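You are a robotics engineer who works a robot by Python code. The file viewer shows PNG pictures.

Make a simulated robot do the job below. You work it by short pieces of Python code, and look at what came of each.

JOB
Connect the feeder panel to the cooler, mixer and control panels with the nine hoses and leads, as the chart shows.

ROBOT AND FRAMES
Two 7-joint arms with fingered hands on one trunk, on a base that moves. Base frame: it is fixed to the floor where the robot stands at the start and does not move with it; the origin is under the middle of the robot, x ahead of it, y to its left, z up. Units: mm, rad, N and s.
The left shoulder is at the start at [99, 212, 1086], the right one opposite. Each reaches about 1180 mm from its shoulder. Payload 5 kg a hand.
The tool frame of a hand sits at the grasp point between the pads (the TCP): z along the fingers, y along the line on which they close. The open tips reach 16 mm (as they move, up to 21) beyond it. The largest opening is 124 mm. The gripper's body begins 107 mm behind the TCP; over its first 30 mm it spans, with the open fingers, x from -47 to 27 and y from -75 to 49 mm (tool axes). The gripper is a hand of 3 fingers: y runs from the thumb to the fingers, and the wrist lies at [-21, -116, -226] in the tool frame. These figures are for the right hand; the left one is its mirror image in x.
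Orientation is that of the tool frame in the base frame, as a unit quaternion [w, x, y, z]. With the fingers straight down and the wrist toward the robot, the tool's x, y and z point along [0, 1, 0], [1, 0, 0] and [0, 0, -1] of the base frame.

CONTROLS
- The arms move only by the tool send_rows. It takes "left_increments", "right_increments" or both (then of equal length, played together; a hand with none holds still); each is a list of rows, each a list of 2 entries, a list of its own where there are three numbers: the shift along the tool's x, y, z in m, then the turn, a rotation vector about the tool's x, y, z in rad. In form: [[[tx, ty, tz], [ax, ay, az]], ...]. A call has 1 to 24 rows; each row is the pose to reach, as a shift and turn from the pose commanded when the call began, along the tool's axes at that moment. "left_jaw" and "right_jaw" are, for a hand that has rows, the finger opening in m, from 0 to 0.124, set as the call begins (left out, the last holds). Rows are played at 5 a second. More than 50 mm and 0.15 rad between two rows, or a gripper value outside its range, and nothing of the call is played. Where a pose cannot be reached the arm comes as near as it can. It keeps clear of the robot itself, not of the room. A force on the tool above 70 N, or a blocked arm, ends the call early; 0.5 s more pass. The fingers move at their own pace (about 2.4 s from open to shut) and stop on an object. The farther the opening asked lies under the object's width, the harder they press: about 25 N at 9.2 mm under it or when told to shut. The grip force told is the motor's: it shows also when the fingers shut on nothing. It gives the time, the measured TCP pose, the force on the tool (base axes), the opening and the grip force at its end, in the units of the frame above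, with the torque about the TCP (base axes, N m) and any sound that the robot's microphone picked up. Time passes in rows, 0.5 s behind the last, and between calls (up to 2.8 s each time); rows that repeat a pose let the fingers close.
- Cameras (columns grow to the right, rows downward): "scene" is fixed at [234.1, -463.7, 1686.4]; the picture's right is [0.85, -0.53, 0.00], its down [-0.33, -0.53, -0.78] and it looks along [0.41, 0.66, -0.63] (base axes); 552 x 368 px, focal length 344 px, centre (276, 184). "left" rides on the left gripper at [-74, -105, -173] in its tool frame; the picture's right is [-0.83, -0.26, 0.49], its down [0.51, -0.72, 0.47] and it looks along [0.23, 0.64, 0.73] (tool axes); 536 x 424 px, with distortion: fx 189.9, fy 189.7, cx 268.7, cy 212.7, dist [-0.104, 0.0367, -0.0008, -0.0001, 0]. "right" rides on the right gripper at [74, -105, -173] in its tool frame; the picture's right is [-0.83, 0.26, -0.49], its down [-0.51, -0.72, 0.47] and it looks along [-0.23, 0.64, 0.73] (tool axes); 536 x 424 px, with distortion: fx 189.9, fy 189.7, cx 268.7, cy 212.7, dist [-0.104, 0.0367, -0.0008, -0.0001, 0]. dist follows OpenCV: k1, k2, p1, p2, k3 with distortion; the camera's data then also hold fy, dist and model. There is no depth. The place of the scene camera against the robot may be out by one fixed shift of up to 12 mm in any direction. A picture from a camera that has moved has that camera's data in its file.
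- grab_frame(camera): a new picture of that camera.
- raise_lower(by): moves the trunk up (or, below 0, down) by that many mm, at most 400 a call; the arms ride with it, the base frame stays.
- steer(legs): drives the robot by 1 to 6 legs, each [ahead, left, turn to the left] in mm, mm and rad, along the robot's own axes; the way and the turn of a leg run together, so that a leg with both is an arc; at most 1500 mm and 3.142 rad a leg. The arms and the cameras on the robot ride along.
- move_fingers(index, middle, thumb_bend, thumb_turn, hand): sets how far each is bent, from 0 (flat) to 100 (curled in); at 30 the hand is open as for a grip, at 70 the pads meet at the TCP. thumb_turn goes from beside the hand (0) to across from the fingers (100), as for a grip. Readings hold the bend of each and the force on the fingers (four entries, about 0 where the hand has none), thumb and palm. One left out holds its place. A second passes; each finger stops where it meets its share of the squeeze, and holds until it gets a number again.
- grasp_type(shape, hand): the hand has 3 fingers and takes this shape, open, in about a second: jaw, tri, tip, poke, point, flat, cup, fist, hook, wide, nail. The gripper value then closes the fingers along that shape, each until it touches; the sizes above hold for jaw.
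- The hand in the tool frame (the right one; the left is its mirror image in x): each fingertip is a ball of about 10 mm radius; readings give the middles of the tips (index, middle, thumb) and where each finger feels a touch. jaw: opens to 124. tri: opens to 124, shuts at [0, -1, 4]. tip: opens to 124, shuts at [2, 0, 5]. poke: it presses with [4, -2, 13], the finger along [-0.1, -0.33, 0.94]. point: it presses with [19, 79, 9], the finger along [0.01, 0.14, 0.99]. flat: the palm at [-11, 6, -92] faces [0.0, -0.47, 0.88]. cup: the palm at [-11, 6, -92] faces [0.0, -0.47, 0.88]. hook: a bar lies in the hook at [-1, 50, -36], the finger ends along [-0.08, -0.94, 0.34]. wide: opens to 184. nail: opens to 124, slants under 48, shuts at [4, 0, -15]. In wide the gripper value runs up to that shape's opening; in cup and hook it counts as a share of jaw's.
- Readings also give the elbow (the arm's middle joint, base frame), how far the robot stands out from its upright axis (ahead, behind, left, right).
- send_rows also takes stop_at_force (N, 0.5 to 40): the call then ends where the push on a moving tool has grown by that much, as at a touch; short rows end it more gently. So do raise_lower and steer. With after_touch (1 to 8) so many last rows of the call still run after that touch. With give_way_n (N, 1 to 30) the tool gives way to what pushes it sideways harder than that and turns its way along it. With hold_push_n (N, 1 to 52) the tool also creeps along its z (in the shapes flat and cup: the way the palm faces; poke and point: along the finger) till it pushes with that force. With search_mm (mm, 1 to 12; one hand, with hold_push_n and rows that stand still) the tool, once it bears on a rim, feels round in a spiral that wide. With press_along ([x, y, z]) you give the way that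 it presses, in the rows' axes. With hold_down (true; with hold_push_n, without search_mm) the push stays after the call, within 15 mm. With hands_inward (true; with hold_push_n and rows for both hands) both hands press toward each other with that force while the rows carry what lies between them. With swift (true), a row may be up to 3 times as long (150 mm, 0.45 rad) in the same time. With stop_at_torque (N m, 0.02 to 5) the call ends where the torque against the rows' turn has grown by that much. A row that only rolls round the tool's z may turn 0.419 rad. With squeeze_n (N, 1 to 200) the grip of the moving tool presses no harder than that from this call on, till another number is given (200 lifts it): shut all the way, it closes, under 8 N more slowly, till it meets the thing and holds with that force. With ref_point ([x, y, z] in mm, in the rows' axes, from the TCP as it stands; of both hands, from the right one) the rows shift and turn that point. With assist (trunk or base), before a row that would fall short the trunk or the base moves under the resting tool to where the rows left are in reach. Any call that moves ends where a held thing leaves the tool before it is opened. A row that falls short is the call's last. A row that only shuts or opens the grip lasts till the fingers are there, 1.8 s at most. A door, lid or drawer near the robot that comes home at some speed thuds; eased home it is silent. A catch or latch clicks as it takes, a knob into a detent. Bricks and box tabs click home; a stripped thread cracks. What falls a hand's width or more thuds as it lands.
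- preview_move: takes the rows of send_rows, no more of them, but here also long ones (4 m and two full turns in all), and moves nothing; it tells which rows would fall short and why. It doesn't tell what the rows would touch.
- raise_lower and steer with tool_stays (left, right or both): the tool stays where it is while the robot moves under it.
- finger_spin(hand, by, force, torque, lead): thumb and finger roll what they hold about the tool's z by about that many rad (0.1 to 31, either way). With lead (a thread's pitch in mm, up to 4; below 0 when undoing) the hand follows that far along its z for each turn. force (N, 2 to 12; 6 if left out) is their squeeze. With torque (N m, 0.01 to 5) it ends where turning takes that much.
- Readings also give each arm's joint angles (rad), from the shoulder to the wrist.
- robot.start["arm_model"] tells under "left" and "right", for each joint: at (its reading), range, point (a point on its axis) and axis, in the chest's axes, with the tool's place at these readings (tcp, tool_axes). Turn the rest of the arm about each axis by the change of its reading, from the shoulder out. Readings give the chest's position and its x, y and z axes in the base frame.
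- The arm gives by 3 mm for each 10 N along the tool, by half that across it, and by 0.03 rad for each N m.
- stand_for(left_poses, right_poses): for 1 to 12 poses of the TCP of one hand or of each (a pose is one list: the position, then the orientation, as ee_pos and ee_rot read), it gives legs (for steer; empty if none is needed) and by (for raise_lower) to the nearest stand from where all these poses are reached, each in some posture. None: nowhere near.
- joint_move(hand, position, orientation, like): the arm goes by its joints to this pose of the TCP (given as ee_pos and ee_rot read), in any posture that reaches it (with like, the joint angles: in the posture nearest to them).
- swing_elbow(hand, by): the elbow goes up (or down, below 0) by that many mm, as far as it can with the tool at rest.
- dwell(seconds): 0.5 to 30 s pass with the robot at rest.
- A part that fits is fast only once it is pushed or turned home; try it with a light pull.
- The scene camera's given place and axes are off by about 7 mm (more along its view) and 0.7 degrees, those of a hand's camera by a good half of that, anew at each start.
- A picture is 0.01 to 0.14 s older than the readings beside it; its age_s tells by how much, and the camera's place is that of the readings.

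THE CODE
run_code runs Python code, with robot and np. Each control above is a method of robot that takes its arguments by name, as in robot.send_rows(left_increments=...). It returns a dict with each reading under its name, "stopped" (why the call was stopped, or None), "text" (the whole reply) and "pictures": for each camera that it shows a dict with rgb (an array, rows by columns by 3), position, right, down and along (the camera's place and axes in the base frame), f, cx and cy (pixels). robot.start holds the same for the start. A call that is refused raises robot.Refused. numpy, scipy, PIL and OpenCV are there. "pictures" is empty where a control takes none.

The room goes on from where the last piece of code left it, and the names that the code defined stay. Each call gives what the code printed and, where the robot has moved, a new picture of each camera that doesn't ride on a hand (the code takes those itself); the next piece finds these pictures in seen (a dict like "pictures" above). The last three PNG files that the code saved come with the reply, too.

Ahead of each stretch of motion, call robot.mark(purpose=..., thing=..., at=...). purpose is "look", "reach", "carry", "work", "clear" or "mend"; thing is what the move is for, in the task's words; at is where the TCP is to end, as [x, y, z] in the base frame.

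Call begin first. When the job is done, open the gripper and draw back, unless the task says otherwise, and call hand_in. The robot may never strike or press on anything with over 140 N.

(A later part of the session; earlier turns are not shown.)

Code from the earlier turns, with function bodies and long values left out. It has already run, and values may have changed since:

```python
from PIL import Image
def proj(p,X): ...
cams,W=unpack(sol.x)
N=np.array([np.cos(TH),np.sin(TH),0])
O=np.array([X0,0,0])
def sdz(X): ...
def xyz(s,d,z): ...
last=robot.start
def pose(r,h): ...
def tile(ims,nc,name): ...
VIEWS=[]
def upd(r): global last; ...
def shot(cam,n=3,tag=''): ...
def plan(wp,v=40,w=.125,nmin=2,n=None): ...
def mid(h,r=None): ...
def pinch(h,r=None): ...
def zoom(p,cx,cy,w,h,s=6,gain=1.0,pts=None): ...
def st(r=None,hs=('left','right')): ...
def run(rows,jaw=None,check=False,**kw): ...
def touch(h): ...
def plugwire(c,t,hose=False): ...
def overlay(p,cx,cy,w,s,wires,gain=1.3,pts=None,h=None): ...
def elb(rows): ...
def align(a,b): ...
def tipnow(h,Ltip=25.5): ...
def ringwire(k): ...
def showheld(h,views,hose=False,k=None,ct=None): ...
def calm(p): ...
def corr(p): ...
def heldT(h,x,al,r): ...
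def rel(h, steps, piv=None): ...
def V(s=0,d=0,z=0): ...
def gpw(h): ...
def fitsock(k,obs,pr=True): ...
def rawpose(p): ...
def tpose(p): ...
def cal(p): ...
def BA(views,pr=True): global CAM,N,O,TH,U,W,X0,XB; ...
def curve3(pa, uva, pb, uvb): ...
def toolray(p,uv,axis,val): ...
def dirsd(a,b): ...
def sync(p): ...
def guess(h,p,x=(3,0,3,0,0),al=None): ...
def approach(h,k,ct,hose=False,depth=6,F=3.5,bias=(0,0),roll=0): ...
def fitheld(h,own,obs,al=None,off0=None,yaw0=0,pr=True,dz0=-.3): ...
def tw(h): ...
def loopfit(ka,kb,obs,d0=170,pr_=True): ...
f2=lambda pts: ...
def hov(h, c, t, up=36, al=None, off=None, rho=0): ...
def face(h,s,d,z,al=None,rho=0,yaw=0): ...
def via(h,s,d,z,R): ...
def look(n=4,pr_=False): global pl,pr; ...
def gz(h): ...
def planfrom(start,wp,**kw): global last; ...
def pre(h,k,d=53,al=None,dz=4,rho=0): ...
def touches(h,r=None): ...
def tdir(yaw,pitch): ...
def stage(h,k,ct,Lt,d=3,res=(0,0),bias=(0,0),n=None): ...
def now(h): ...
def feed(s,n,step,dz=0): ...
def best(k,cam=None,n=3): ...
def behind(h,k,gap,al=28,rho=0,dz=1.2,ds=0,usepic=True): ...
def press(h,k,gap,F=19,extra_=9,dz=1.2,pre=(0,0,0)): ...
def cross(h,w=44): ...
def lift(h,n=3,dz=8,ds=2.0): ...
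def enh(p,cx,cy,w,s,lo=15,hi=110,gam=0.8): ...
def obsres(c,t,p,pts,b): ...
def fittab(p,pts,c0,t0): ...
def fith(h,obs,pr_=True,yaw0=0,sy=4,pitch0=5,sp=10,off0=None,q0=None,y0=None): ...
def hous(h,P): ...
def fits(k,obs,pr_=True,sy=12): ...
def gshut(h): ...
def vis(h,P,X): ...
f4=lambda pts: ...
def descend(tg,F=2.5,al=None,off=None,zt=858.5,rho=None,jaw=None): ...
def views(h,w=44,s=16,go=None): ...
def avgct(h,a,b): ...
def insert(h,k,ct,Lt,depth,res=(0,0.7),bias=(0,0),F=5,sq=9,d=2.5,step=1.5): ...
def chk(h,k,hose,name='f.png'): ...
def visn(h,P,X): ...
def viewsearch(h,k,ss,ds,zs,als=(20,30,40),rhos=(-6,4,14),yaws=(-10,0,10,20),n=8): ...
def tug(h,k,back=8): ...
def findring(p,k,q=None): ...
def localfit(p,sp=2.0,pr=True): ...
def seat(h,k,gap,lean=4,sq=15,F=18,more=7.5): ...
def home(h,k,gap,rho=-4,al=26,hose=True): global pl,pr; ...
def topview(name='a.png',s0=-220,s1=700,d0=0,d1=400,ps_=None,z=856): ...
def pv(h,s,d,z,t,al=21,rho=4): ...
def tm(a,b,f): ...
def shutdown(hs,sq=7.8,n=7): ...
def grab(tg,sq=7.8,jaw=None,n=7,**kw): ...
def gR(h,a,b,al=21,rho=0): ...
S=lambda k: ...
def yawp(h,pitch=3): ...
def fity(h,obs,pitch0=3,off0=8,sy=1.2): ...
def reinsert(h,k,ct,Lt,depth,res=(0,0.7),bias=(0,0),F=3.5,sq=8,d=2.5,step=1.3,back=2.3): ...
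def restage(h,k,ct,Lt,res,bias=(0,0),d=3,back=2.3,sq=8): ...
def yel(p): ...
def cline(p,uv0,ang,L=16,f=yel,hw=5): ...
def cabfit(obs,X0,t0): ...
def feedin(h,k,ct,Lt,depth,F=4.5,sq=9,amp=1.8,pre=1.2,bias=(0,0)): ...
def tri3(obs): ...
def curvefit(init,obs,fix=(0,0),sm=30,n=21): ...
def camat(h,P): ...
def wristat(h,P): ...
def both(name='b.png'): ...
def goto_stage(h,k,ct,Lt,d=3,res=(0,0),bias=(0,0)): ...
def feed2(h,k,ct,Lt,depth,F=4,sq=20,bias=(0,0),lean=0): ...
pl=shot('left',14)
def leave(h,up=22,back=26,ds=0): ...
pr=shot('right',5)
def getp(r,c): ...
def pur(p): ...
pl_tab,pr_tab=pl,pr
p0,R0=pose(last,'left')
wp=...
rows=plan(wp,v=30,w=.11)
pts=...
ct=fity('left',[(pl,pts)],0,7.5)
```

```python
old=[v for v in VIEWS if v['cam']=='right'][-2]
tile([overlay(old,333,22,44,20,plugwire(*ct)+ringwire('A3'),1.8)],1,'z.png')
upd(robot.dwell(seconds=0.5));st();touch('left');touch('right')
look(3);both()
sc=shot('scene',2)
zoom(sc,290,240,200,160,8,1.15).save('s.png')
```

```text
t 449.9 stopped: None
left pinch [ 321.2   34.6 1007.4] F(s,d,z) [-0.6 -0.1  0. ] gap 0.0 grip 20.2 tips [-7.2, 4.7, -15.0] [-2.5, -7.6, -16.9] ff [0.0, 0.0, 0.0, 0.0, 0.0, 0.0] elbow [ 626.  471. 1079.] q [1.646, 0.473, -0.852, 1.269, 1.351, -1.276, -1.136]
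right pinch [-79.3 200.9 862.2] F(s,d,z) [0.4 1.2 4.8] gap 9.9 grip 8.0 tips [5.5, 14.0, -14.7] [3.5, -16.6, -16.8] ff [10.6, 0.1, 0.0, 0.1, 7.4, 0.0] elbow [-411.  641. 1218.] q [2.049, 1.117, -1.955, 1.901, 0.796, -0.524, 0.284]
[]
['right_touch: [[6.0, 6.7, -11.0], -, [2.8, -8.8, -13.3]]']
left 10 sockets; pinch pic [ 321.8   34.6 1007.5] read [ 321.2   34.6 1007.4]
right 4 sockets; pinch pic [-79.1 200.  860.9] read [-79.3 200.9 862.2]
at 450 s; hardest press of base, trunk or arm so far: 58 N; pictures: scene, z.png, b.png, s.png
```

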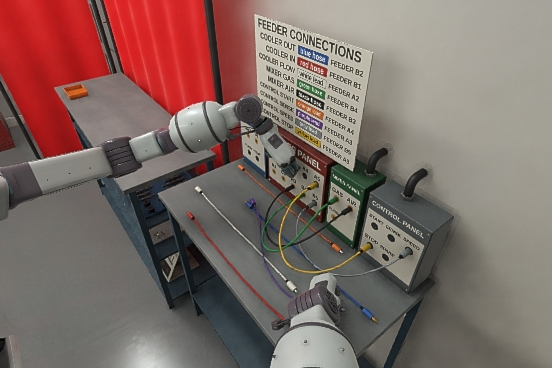

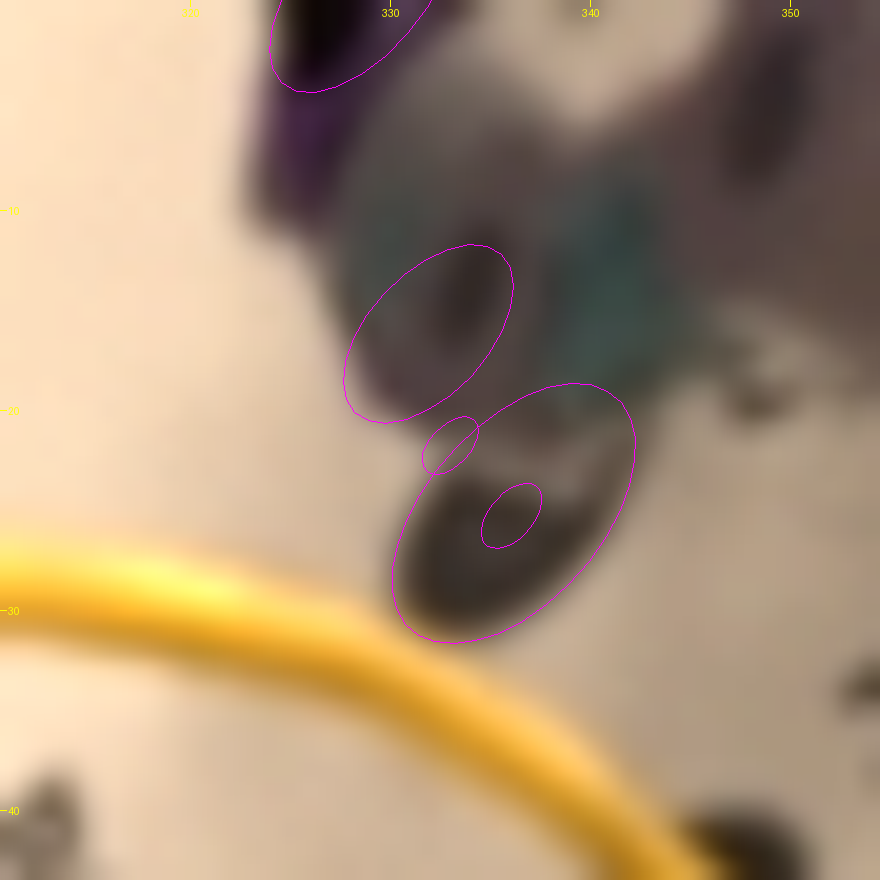

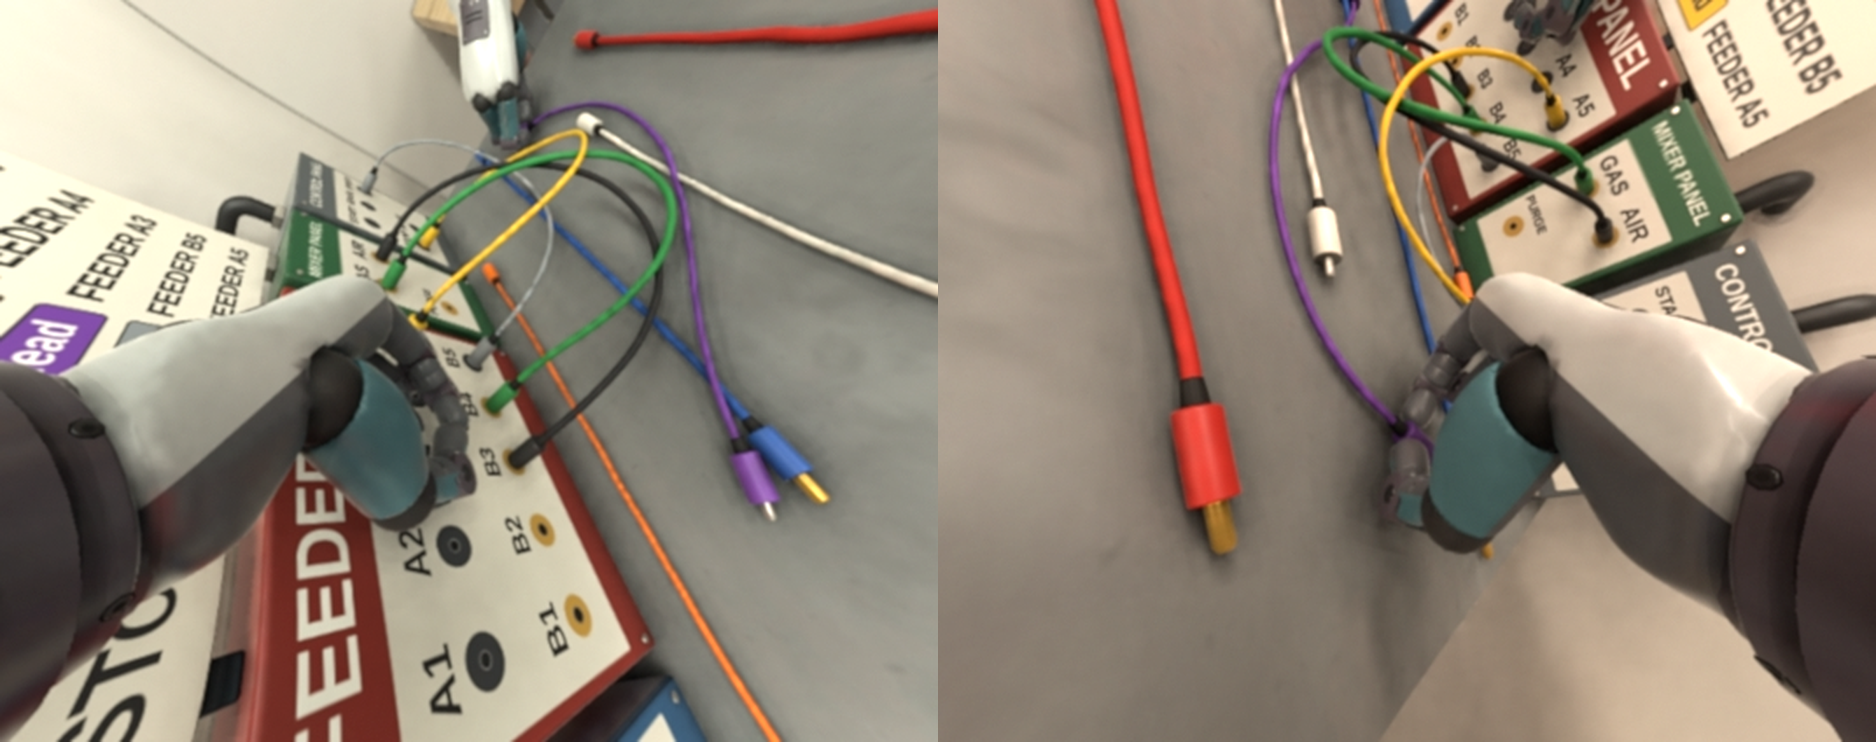

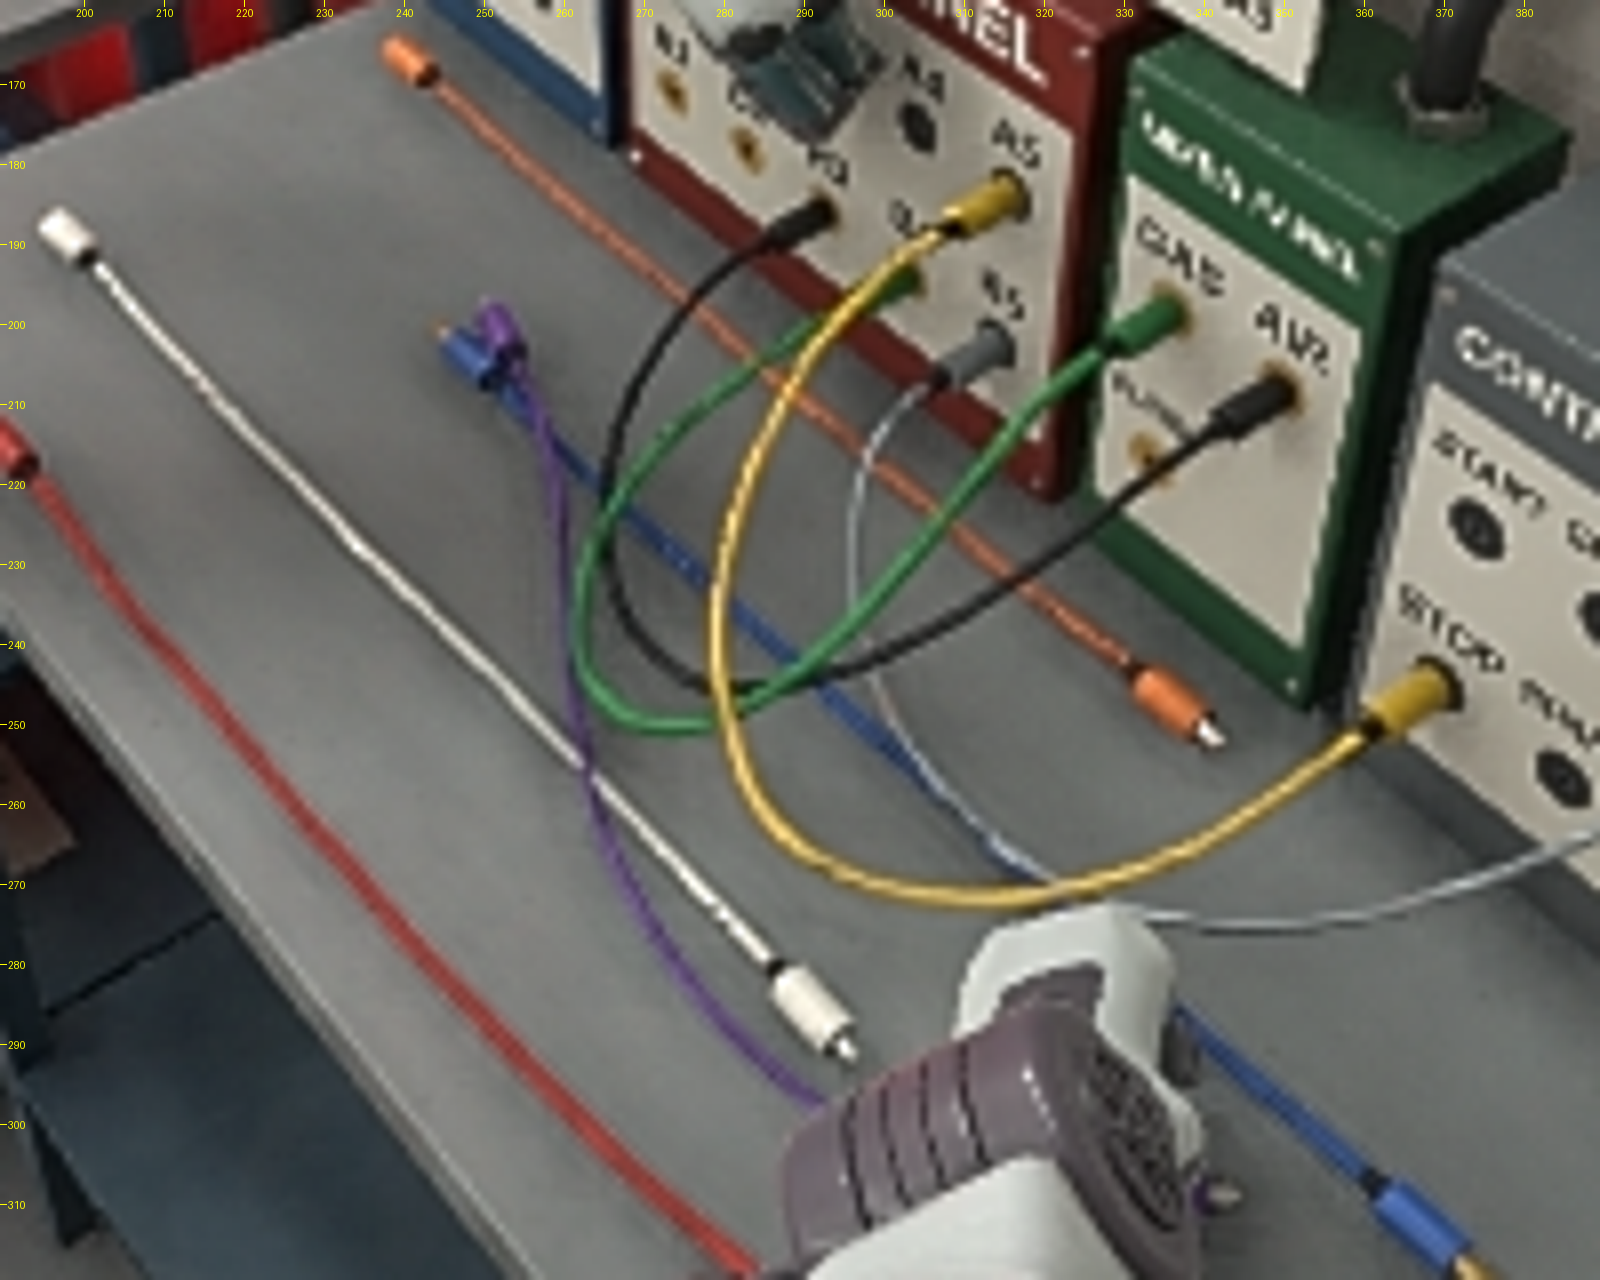

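```python
seen_t=set()
for v in VIEWS:
    r=v.get('read')
    if not r or r['t'] in seen_t: continue
    seen_t.add(r['t']);line=''
    for h in('left','right'):
        T=r.get(h+'_touch')
        if T is not None and r[h+'_grasp_force']>1:
            T=[t for t in T if t is not None and len(t)==3]
            tp=np.array(r[h+'_fingertips']);ff=r[h+'_finger forces']
            if len(T)>=2: line+=' | %s %s grip %.1f gap %.1f ff %.1f/%.1f tz %s dz %.1f'%(h[0],sdz(pinch(h,r)).round().astype(int).tolist(),r[h+'_grasp_force'],r[h+'_finger_gap'],ff[0],ff[4],[t[2] for t in T],np.mean([t[2] for t in T])-tp[[0,2],2].mean())
    if line: print('%.1f'%r['t'],line)
```

```text
gap 6.5 ff 10.7/11.0 tz [-6.1, -7.7] dz 8.2
135.8  | r [-139, 32, 1006] grip 11.2 gap 5.6 ff 9.2/10.2 tz [-7.0, -6.4] dz 7.9
138.2  | r [-139, 27, 1008] grip 20.4 gap 5.1 ff 17.4/20.5 tz [-6.8, -33.8, -5.4] dz -0.5
139.7  | r [-140, 25, 1010] grip 20.0 gap 3.8 ff 14.8/19.2 tz [-7.0, -35.2, -5.3] dz -0.9
144.4  | r [-138, 24, 1007] grip 12.2 gap 6.6 ff 8.9/10.3 tz [-8.6, -8.3] dz 7.1
146.3  | r [-140, 18, 1008] grip 21.5 gap 5.0 ff 20.6/22.6 tz [-6.1, -32.1, -5.4] dz 1.0
159.5  | l [611, 170, 862] grip 4.7 gap 9.7 ff 7.0/4.6 tz [-11.0, -15.0] dz 2.8 | r [86, 201, 863] grip 5.1 gap 9.8 ff 7.5/4.2 tz [-10.0, -14.9] dz 3.8
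164.6  | l [323, 56, 926] grip 6.1 gap 7.7 ff 5.4/5.6 tz [-7.5, -6.4] dz 8.9 | r [65, 54, 1004] grip 6.6 gap 7.2 ff 6.8/6.3 tz [-11.0, -11.0] dz 4.4
166.5  | l [322, 41, 927] grip 6.8 gap 7.1 ff 4.8/4.9 tz [-6.4, -5.9] dz 9.7 | r [64, 43, 1008] grip 6.5 gap 7.2 ff 6.6/6.3 tz [-10.5, -11.7] dz 4.3
168.7  | l [325, 35, 926] grip 6.3 gap 5.4 ff 5.9/5.7 tz [-6.0, -5.7] dz 9.2 | r [64, 37, 1007] grip 6.8 gap 7.1 ff 6.7/6.0 tz [-10.6, -11.2] dz 4.5
169.9  | l [325, 35, 926] grip 9.4 gap 5.4 ff 7.6/7.6 tz [-5.8, -5.8] dz 9.2 | r [65, 36, 1008] grip 10.9 gap 6.7 ff 9.7/9.0 tz [-8.7, -8.4] dz 6.8
171.5  | l [326, 35, 926] grip 9.7 gap 5.4 ff 9.2/9.2 tz [-5.7, -5.5] dz 9.2 | r [65, 32, 1008] grip 15.3 gap 6.1 ff 11.5/12.8 tz [-5.9, -6.5] dz 9.2
172.7  | l [326, 34, 926] grip 14.6 gap 4.3 ff 14.1/14.4 tz [-5.6, -5.4] dz 9.2 | r [64, 32, 1008] grip 2.8 gap 7.1 ff 3.5/4.0 tz [-6.8, -6.1] dz 8.8
174.2  | l [325, 34, 926] grip 14.9 gap 4.2 ff 14.1/14.3 tz [-6.1, -6.4] dz 8.5 | r [64, 31, 1012] grip 13.5 gap 5.6 ff 12.3/12.3 tz [-6.3, -6.9] dz 8.7
175.9  | l [326, 35, 926] grip 12.5 gap 4.1 ff 9.4/9.6 tz [-5.6, -4.8] dz 9.3 | r [64, 28, 1011] grip 21.9 gap 4.5 ff 17.4/19.9 tz [-6.2, -5.0] dz 9.3
177.5  | l [326, 35, 925] grip 10.3 gap 4.2 ff 9.2/9.2 tz [-6.5, -5.0] dz 8.8
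180.9  | l [326, 37, 927] grip 6.6 gap 4.5 ff 7.0/7.0 tz [-5.7, -5.3] dz 9.4
183.0  | l [323, 35, 932] grip 5.1 gap 4.4 ff 9.0/9.1 tz [-5.8, -4.8] dz 9.6
187.9  | l [327, 79, 874] grip 4.4 gap 4.4 ff 6.2/6.1 tz [-6.0, -4.9] dz 8.2
192.2  | l [327, 85, 863] grip 4.3 gap 10.6 ff 4.6/3.4 tz [-11.6, -14.9] dz 3.4
194.3  | l [323, 53, 925] grip 3.4 gap 9.6 ff 2.3/2.4 tz [-14.9, -15.3] dz -0.1
196.1  | l [321, 41, 925] grip 6.4 gap 8.4 ff 6.2/6.2 tz [-14.1, -15.8] dz 0.9
197.7  | l [323, 41, 923] grip 5.9 gap 8.5 ff 4.5/4.7 tz [-13.2, -14.9] dz 2.0
200.1  | l [324, 34, 921] grip 6.8 gap 7.9 ff 5.2/6.2 tz [-12.6, -14.8] dz 1.7
202.4  | l [323, 29, 926] grip 10.1 gap 7.9 ff 7.9/9.8 tz [-10.6, -8.9] dz 5.8
215.3  | l [462, 273, 862] grip 6.4 gap 10.3 ff 7.1/6.0 tz [-12.0, -14.0] dz 2.7 | r [-59, 275, 870] grip 6.8 gap 5.2 ff 3.1/3.4 tz [-4.8, -5.0] dz 10.1
218.0  | l [462, 273, 862] grip 7.1 gap 9.8 ff 7.5/6.5 tz [-11.7, -14.5] dz 2.6
221.0  | l [462, 273, 862] grip 6.8 gap 9.8 ff 6.5/6.2 tz [-12.7, -13.9] dz 2.4 | r [-59, 253, 862] grip 6.7 gap 10.5 ff 5.6/4.0 tz [-12.0, -14.1] dz 3.1
223.3  | l [434, 256, 948] grip 8.2 gap 9.7 ff 6.1/6.2 tz [-13.5, -13.3] dz 2.3
225.1  | l [434, 257, 946] grip 7.3 gap 9.7 ff 6.1/6.1 tz [-12.7, -14.4] dz 2.1
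228.8  | l [434, 257, 946] grip 7.5 gap 9.7 ff 6.1/6.2 tz [-13.2, -14.6] dz 1.8 | r [-69, 228, 862] grip 4.7 gap 11.5 ff 5.4/3.2 tz [-10.4, -15.0] dz 3.5
233.3  | l [338, 100, 970] grip 7.8 gap 9.7 ff 5.8/6.3 tz [-12.3, -14.2] dz 2.4 | r [122, 53, 1006] grip 2.8 gap 7.4 ff 4.9/4.8 tz [-7.0, -8.9] dz 7.3
237.3  | l [266, 54, 925] grip 8.1 gap 9.7 ff 6.0/6.3 tz [-13.0, -13.9] dz 2.2 | r [-47, 229, 874] grip 3.3 gap 6.7 ff 4.2/4.3 tz [-8.1, -9.0] dz 6.8
241.1  | l [265, 31, 925] grip 8.8 gap 9.3 ff 7.2/8.8 tz [-13.6, -12.7] dz 2.3 | r [-47, 231, 875] grip 4.1 gap 7.2 ff 3.7/3.9 tz [-8.4, -9.1] dz 6.6
243.0  | l [267, 23, 926] grip 15.2 gap 9.2 ff 14.9/17.9 tz [-11.0, -12.2] dz 3.8 | r [-48, 231, 876] grip 3.5 gap 7.2 ff 3.1/3.3 tz [-11.0, -9.7] dz 5.0
246.7  | r [-48, 229, 875] grip 3.6 gap 7.1 ff 3.1/3.2 tz [-10.6, -9.0] dz 5.6
250.6  | r [-48, 229, 863] grip 7.9 gap 10.4 ff 6.4/5.2 tz [-12.8, -15.3] dz 2.7
254.9  | r [122, 54, 1003] grip 5.1 gap 8.3 ff 6.3/6.1 tz [-13.1, -13.0] dz 2.9
257.9  | r [121, 31, 1006] grip 11.2 gap 8.0 ff 8.9/9.3 tz [-11.1, -11.0] dz 4.0
260.0  | r [122, 22, 1008] grip 15.3 gap 8.0 ff 13.7/15.5 tz [-8.2, -34.3, -8.7] dz -2.1
274.7  | l [614, 308, 861] grip 7.6 gap 9.1 ff 9.3/6.3 tz [-11.4, -16.0] dz 2.4 | r [93, 274, 862] grip 7.7 gap 11.3 ff 6.9/6.8 tz [-12.6, -13.6] dz 2.8
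280.3  | l [211, 51, 1003] grip 4.3 gap 9.0 ff 3.4/3.4 tz [-12.5, -13.8] dz 2.1 | r [-25, 50, 924] grip 4.3 gap 8.6 ff 4.4/4.8 tz [-13.4, -13.2] dz 2.5
283.2  | l [211, 51, 1003] grip 4.4 gap 9.1 ff 3.3/3.4 tz [-13.2, -14.1] dz 1.6 | r [-28, 31, 924] grip 8.8 gap 8.2 ff 7.3/7.2 tz [-8.3, -9.5] dz 6.7
286.1  | l [211, 51, 1003] grip 4.6 gap 9.1 ff 3.3/3.2 tz [-12.0, -14.1] dz 2.2 | r [-27, 28, 929] grip 7.0 gap 7.9 ff 5.6/5.4 tz [-8.6, -34.2, -9.7] dz -2.3
287.4  | l [211, 51, 1003] grip 4.4 gap 9.1 ff 3.2/3.2 tz [-13.5, -14.3] dz 1.3 | r [-27, 29, 924] grip 3.5 gap 8.0 ff 2.9/3.0 tz [-9.3, -10.3] dz 5.4
290.1  | l [211, 52, 1003] grip 4.4 gap 9.1 ff 3.2/3.2 tz [-13.5, -14.1] dz 1.4 | r [-27, 24, 924] grip 8.6 gap 7.8 ff 5.8/6.0 tz [-8.4, -33.4, -8.5] dz -1.9
292.6  | l [211, 51, 1003] grip 4.4 gap 9.1 ff 3.2/3.1 tz [-13.3, -13.5] dz 1.8 | r [-25, 19, 924] grip 9.8 gap 5.6 ff 9.9/11.3 tz [-6.1, -8.7] dz 7.5
294.2  | l [210, 51, 1003] grip 4.1 gap 9.1 ff 3.1/3.0 tz [-12.9, -14.1] dz 1.8 | r [-26, 16, 926] grip 14.0 gap 6.8 ff 15.3/14.5 tz [-6.6, -30.8, -7.9] dz -0.0
295.7  | l [211, 51, 1005] grip 4.1 gap 9.1 ff 3.1/3.0 tz [-12.3, -13.2] dz 2.5 | r [-25, 12, 924] grip 20.2 gap 6.4 ff 22.2/22.7 tz [-8.8, -30.2, -7.7] dz -0.6
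296.5  | l [212, 49, 1003] grip 3.8 gap 9.1 ff 3.1/3.1 tz [-12.8, -12.4] dz 2.6 | r [-25, 11, 924] grip 20.0 gap 5.6 ff 19.2/20.1 tz [-8.1, -29.6, -7.8] dz -0.2
299.6  | l [211, 36, 1005] grip 4.2 gap 9.1 ff 3.0/3.0 tz [-12.9, -12.7] dz 2.4
302.1  | l [212, 27, 1005] grip 4.6 gap 7.6 ff 3.5/3.9 tz [-6.3, -5.3] dz 9.6
339.0  | l [353, 201, 861] grip 7.6 gap 10.8 ff 7.7/8.0 tz [-12.4, -13.2] dz 3.1
340.0  | l [351, 200, 873] grip 6.3 gap 8.2 ff 5.4/5.2 tz [-14.2, -15.3] dz 0.4
343.7  | l [210, 45, 1007] grip 8.9 gap 7.5 ff 8.7/8.7 tz [-13.6, -13.4] dz 1.7
344.6  | l [211, 38, 1004] grip 9.1 gap 7.6 ff 8.6/8.5 tz [-13.4, -13.2] dz 1.8
346.6  | l [210, 31, 1006] grip 17.0 gap 8.2 ff 14.9/15.6 tz [-10.1, -9.8] dz 5.2
348.8  | l [208, 25, 1006] grip 22.7 gap 9.0 ff 18.4/22.8 tz [-11.2, -9.5] dz 4.8
349.8  | l [208, 21, 1007] grip 25.0 gap 8.3 ff 22.3/24.1 tz [-8.8, -32.3, -9.6] dz -1.8
360.0  | l [592, 104, 862] grip 7.6 gap 9.1 ff 10.0/6.1 tz [-9.8, -15.3] dz 2.9
365.1  | l [974, 161, 909] grip 8.6 gap 8.0 ff 7.9/7.9 tz [-10.9, -14.2] dz 2.9
366.3  | l [974, 161, 909] grip 9.2 gap 8.0 ff 8.0/7.8 tz [-11.4, -12.5] dz 3.5
370.1  | l [974, 161, 909] grip 8.7 gap 8.0 ff 7.9/7.9 tz [-11.7, -13.1] dz 3.1 | r [452, 119, 862] grip 7.1 gap 9.7 ff 7.2/5.2 tz [-11.0, -15.1] dz 3.1
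375.6  | l [321, 43, 1007] grip 8.5 gap 7.7 ff 8.2/8.1 tz [-11.6, -11.8] dz 3.3 | r [-80, 42, 1003] grip 8.8 gap 7.1 ff 7.9/7.8 tz [-12.3, -13.0] dz 3.0
419.8  | l [321, 43, 1006] grip 8.6 gap 6.5 ff 9.0/8.8 tz [-5.8, -6.1] dz 8.2 | r [-80, 41, 1003] grip 9.0 gap 6.1 ff 7.7/7.8 tz [-6.0, -5.6] dz 9.2
424.9  | l [358, 193, 872] grip 8.9 gap 5.8 ff 8.8/8.5 tz [-5.5, -4.9] dz 9.4 | r [-76, 201, 876] grip 8.6 gap 5.6 ff 7.6/7.6 tz [-5.9, -6.1] dz 9.2
433.8  | l [359, 191, 861] grip 7.6 gap 9.9 ff 9.5/5.7 tz [-9.8, -15.9] dz 3.1 | r [-79, 201, 862] grip 7.6 gap 10.5 ff 8.1/4.7 tz [-10.4, -14.8] dz 3.2
436.7  | l [324, 43, 1003] grip 9.1 gap 8.6 ff 9.1/9.0 tz [-13.4, -14.1] dz 1.5 | r [-79, 201, 862] grip 7.9 gap 10.6 ff 9.8/7.3 tz [-11.8, -14.4] dz 3.0
442.5  | l [322, 34, 1007] grip 8.6 gap 6.9 ff 6.6/6.5 tz [-6.5, -5.3] dz 9.8 | r [-79, 201, 862] grip 7.7 gap 9.9 ff 10.5/7.2 tz [-11.2, -14.0] dz 3.2
449.9  | r [-79, 201, 862] grip 8.0 gap 9.9 ff 10.6/7.4 tz [-11.0, -13.3] dz 3.6
at 450 s; hardest press of base, trunk or arm so far: 58 N; pictures: none, as the robot has not moved
```

```python
L_=[(i,v['cam'],v['read']['t']) for i,v in enumerate(VIEWS) if v.get('read') and 365<v['read']['t']<443]
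print(L_)
ims=[zoom(VIEWS[i],257 if c=='left' else 270,248,56,56,7,1.5 if c=='left' else 1.8) for i,c,t in L_ if c!='scene' and t>=370]
tile(ims,6,'z.png')
r=robot.grab_frame(camera='left');print(r.keys());print(r['text'][:1500])
```

```text
[(278, 'left', 365.1), (279, 'right', 365.1), (280, 'right', 366.3), (281, 'left', 370.1), (282, 'right', 370.1), (283, 'left', 375.6), (284, 'right', 375.6), (285, 'left', 375.6), (286, 'right', 375.6), (287, 'scene', 375.6), (288, 'left', 419.8), (289, 'right', 419.8), (290, 'left', 424.9), (291, 'right', 424.9), (292, 'left', 427.8), (293, 'right', 427.8), (294, 'left', 430.4), (295, 'right', 430.4), (296, 'left', 432.0), (297, 'right', 432.0), (298, 'left', 433.8), (299, 'right', 433.8), (300, 'scene', 433.8), (301, 'left', 436.7), (302, 'right', 436.7), (303, 'left', 442.5), (304, 'right', 442.5)]
dict_keys(['stopped', 'text', 'taken', 'pictures'])
taken
at 450 s; hardest press of base, trunk or arm so far: 58 N; pictures: none, as the robot has not moved
```

View z.png

```text
The path z.png is not an absolute path, it should start with `/`. Maybe you meant /z.png?
```

```python
ims=[zoom(VIEWS[i],257 if VIEWS[i]['cam']=='left' else 270,248,56,56,7,1.5 if VIEWS[i]['cam']=='left' else 1.8) for i in (281,283,285,288,301,282,284,286,289,299)]
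tile(ims,5,'z1.png')
tile([Image.fromarray(np.clip(VIEWS[i]['rgb']*1.4,0,255).astype(np.uint8)).resize((938,742),Image.LANCZOS) for i in (283,284,285,286)],2,'z2.png')
```

```text
at 450 s; hardest press of base, trunk or arm so far: 58 N; pictures: z1.png, z2.png
```

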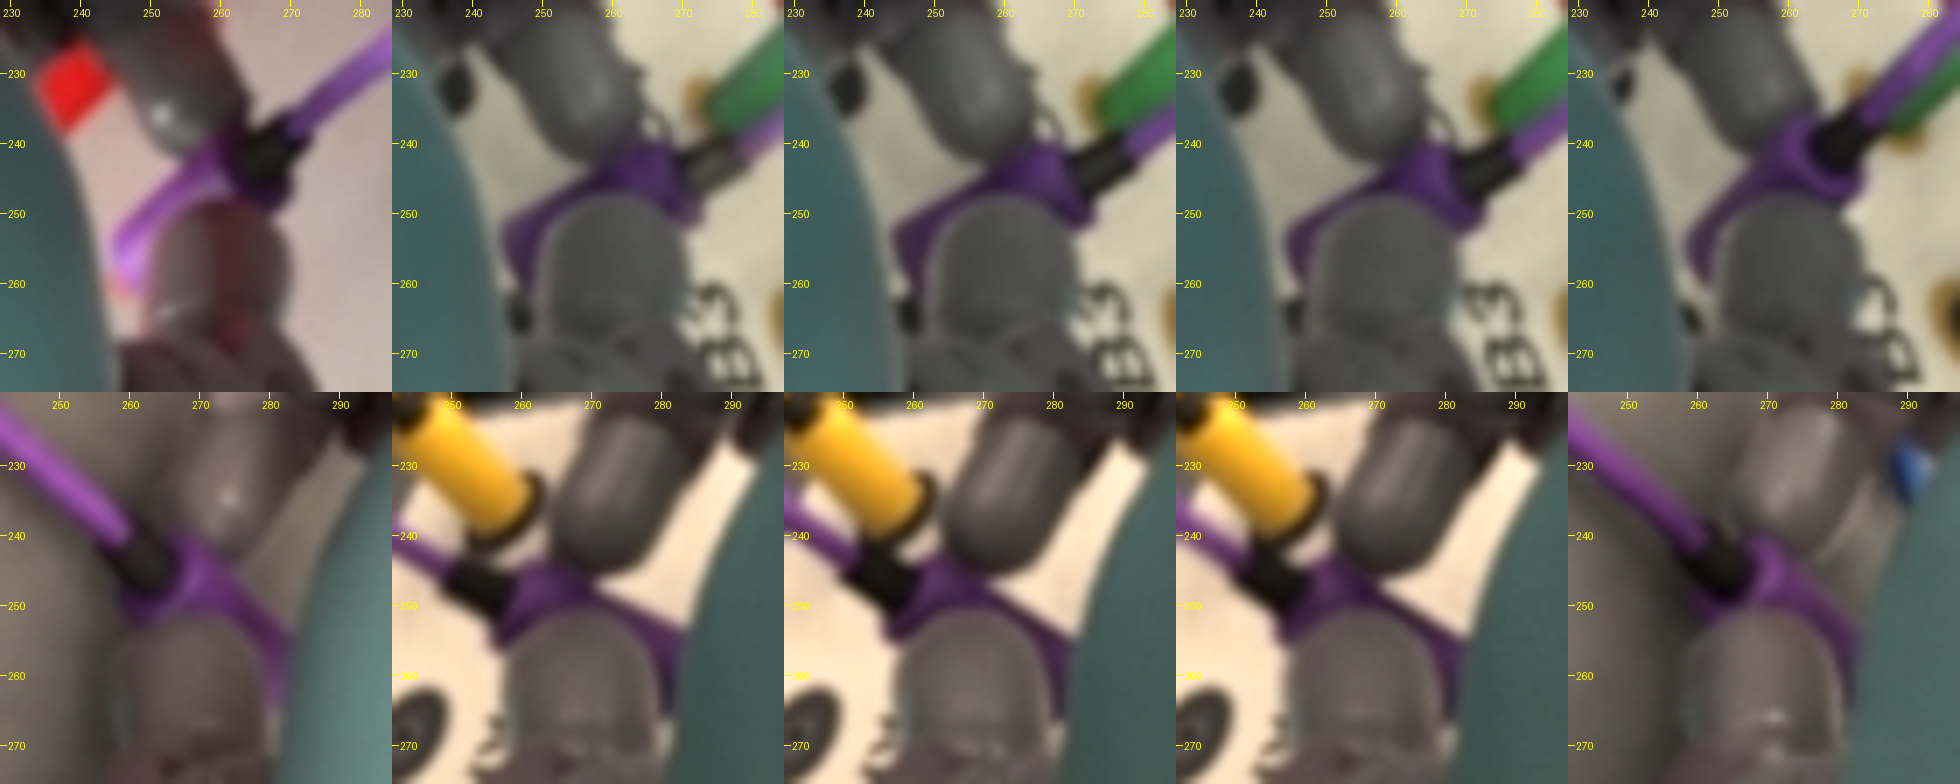

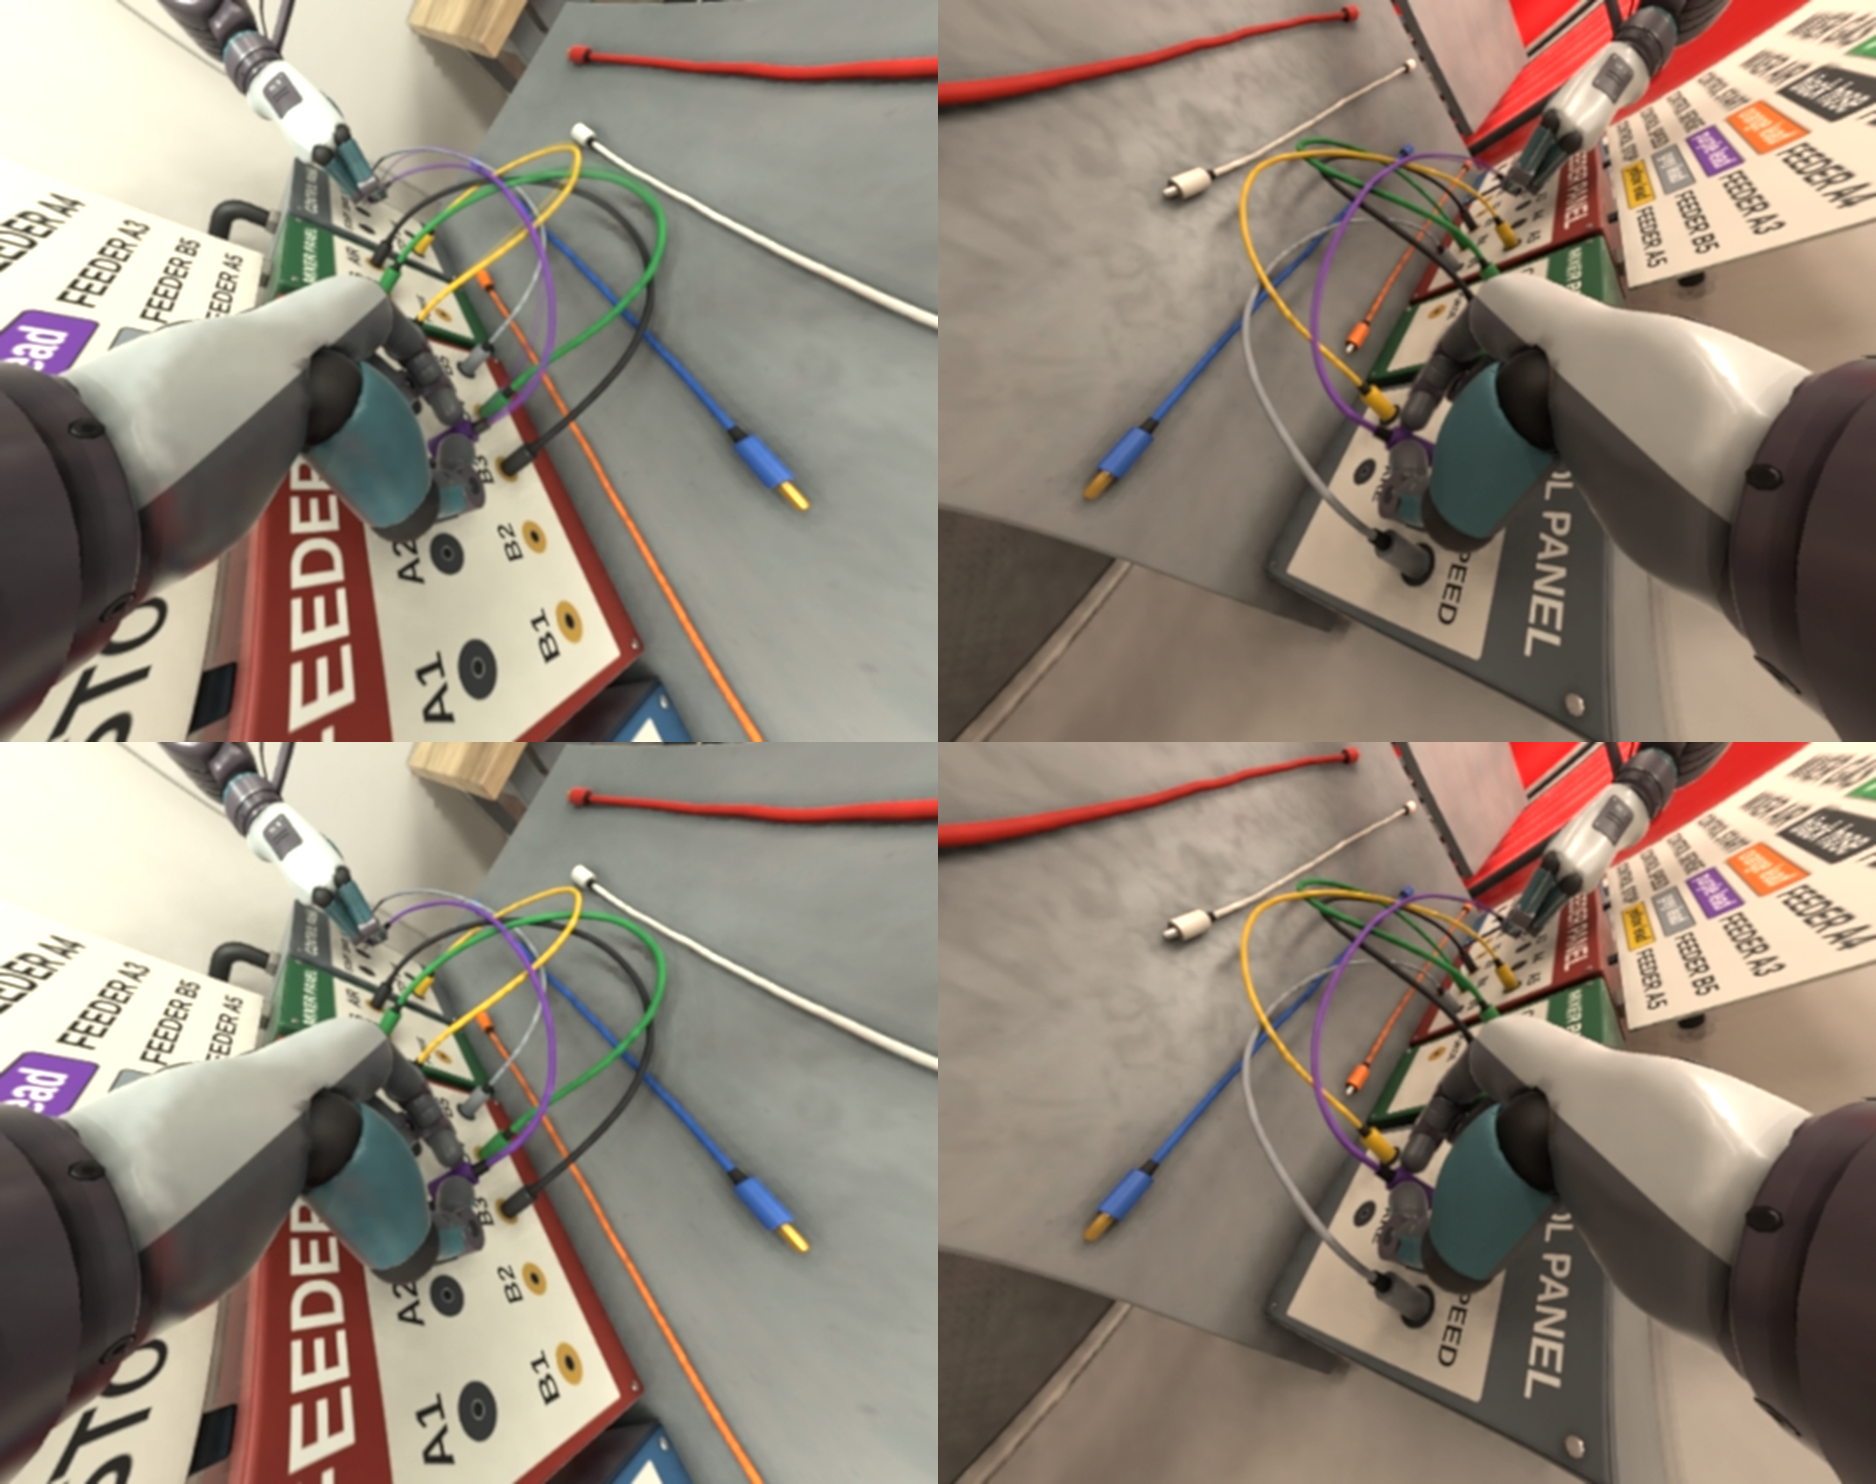

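```python
from scipy.optimize import minimize
def densify(P,n=60):
    from scipy.interpolate import splprep,splev
    P=np.array(P,float);tck,u=splprep(P.T,s=0,k=min(3,len(P)-1));return np.array(splev(np.linspace(0,1,n),tck)).T
def rod(A,tA,B,tB,Lg=150,L=516,n=26,obst=None,rad=2.5,init=None,freeB=False):
    # all in sdz; A,B rear faces; tA,tB plug directions (rear->pin). w=1 per mm. returns nodes, (M,F) on plug A and B (M as pseudo-vector in sdz via cross product)
    A,B,tA,tB=[np.array(v,float) for v in (A,B,tA,tB)];tA/=np.linalg.norm(tA);tB/=np.linalg.norm(tB);l=L/n;EI=Lg**3;ke=400.;kc=60.
    if init is None:
        f=np.linspace(0,1,n+1)[:,None];k=200
        init=(1-f)**3*A+3*f*(1-f)**2*(A-k*tA+[0,40,30])+3*f*f*(1-f)*(B-k*tB+[0,40,30])+f**3*B
    T0=np.diff(init,axis=0);T0/=np.linalg.norm(T0,axis=1)[:,None];lam=np.zeros(3)
    def parts(x):
        v=x.reshape(n,3);nv=np.linalg.norm(v,axis=1)[:,None];T=v/nv;X=A+np.r_[np.zeros((1,3)),np.cumsum(T*l,0)]
        TT=np.r_[[-tA],T,[tB]];wt=np.r_[2,np.ones(n-1),0 if freeB else 2]*EI/l;D=np.diff(TT,axis=0);E=.5*(wt*(D*D).sum(1)).sum()
        gT=wt[:-1,None]*D[:-1]-wt[1:,None]*D[1:];gX=np.zeros_like(X);m=np.r_[.5,np.ones(n-1),.5]*l;E+=m@(X[:,2]-850);gX[:,2]+=m
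        pen=np.maximum(0,851.5+rad-X[:,2]);E+=.5*kc*(pen**2).sum();gX[:,2]-=kc*pen
        for Q,r_ in (obst or []):
            for fr in (0,.25,.5,.75):
                Y=X[:-1]*(1-fr)+X[1:]*fr;dd=Y[:,None]-Q[None];ds=np.linalg.norm(dd,axis=2);j=ds.argmin(1);i=np.arange(n);dm=ds[i,j];pen=np.maximum(0,r_+rad+1-dm)
                E+=.5*kc*(pen**2).sum();g=-kc*pen[:,None]*dd[i,j]/dm[:,None];gX[:-1]+=g*(1-fr);gX[1:]+=g*fr
        e=X[-1]-B;E+=lam@e+.5*ke*e@e;Fe=lam+ke*e;gX[-1]+=Fe
        gT=gT+l*np.cumsum(gX[:0:-1],0)[::-1];g=(gT-T*(gT*T).sum(1)[:,None])/nv
        return E,g.ravel(),X,T,Fe,gX
    x=T0.ravel()
    for it in range(3):
        x=minimize(lambda x:tuple(a/1e4 for a in parts(x)[:2]),x,jac=True,method='L-BFGS-B',options=dict(maxiter=3000,ftol=1e-14,gtol=1e-7)).x
        E,g,X,T,Fe,gX=parts(x);lam=Fe.copy();x=T.ravel()
    MA=2*EI/l*np.cross(-tA,T[0]);MB=2*EI/l*np.cross(tB,T[-1])
    return X,(MA,-gX.sum(0)),(MB,Fe)
def plugsdz(h,P,al=24,off=7):
    # plug pose in sdz for tool pose P
    sg=1 if h=='left' else -1;a=np.radians(al);t=P[1]@np.array([sg*np.cos(a),0,np.sin(a)]);g=P[0]+P[1]@np.array([-4*sg,-2,-13.7]);return sdz(g),sdz(O+t),sdz(O+P[1][:,1]),sdz(g+(off-15)*t)
def mom(h,P,MF,off=7,wp=600):
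    g,t,y,A=plugsdz(h,P,off=off);M=MF[0]+np.cross(A-g,MF[1])+np.cross(off*t,[0,0,-wp]);return M@y,np.linalg.norm(M)
v=VIEWS[301];PL=pose(v['read'],'left');PR=pose(v['read'],'right')
a=plugsdz('left',PL,off=5.5);b=plugsdz('right',PR);print(a,b)
ws=[]
for Lg in (100,130,160,200):
    X,ma,mb=rod(a[3],a[1],b[3],b[1],Lg);ws.append(np.array([xyz(*q) for q in X]));print(Lg,ma[0].round(),ma[1].round(),mom('left',PL,ma,5.5,0),X[::4].round().tolist())
tile([overlay(v,310,150,200,5,ws,1.3),overlay(VIEWS[302],260,130,260,4,ws,1.5)],2,'z.png')
```

```text
(array([ 323.68,   42.34, 1001.97]), array([ 0.01, -1.  , -0.02]), array([-1.  , -0.  , -0.05]), array([ 323.63,   51.83, 1002.17])) (array([-80.54, 200.05, 860.33]), array([-0.66, -0.75, -0.  ]), array([ 0.75, -0.66,  0.07]), array([-75.26, 206.06, 860.34]))
100 [-18992.   -372.  13156.] [-184.   79. -329.] (np.float64(21364.003762418735), np.float64(26687.608754525645)) [[324.0, 52.0, 1002.0], [296.0, 114.0, 968.0], [246.0, 150.0, 918.0], [184.0, 180.0, 878.0], [113.0, 208.0, 857.0], [37.0, 229.0, 853.0], [-42.0, 227.0, 858.0]]
130 [-28245.   -688.  25975.] [-286.  122. -391.] (np.float64(30507.465658879486), np.float64(42971.206978010865)) [[324.0, 52.0, 1002.0], [296.0, 119.0, 977.0], [245.0, 162.0, 935.0], [182.0, 194.0, 897.0], [112.0, 220.0, 872.0], [36.0, 237.0, 860.0], [-43.0, 228.0, 859.0]]
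160 [-38454.  -1152.  45600.] [-434.  181. -457.] (np.float64(40287.15857042864), np.float64(65632.45795476189)) [[324.0, 52.0, 1002.0], [297.0, 122.0, 983.0], [244.0, 169.0, 948.0], [180.0, 203.0, 914.0], [110.0, 228.0, 887.0], [34.0, 241.0, 870.0], [-43.0, 229.0, 861.0]]
200 [-58233.  -2143.  88047.] [-785.  319. -613.] (np.float64(59264.01249983192), np.float64(115040.273056702)) [[324.0, 52.0, 1002.0], [297.0, 123.0, 987.0], [242.0, 172.0, 957.0], [178.0, 207.0, 926.0], [108.0, 232.0, 898.0], [33.0, 243.0, 876.0], [-43.0, 229.0, 863.0]]
at 450 s; hardest press of base, trunk or arm so far: 58 N; pictures: none, as the robot has not moved
```

```python
tile([overlay(v,305,155,200,7,ws,1.3)],1,'z.png')
```

```text
at 450 s; hardest press of base, trunk or arm so far: 58 N; pictures: z.png
```

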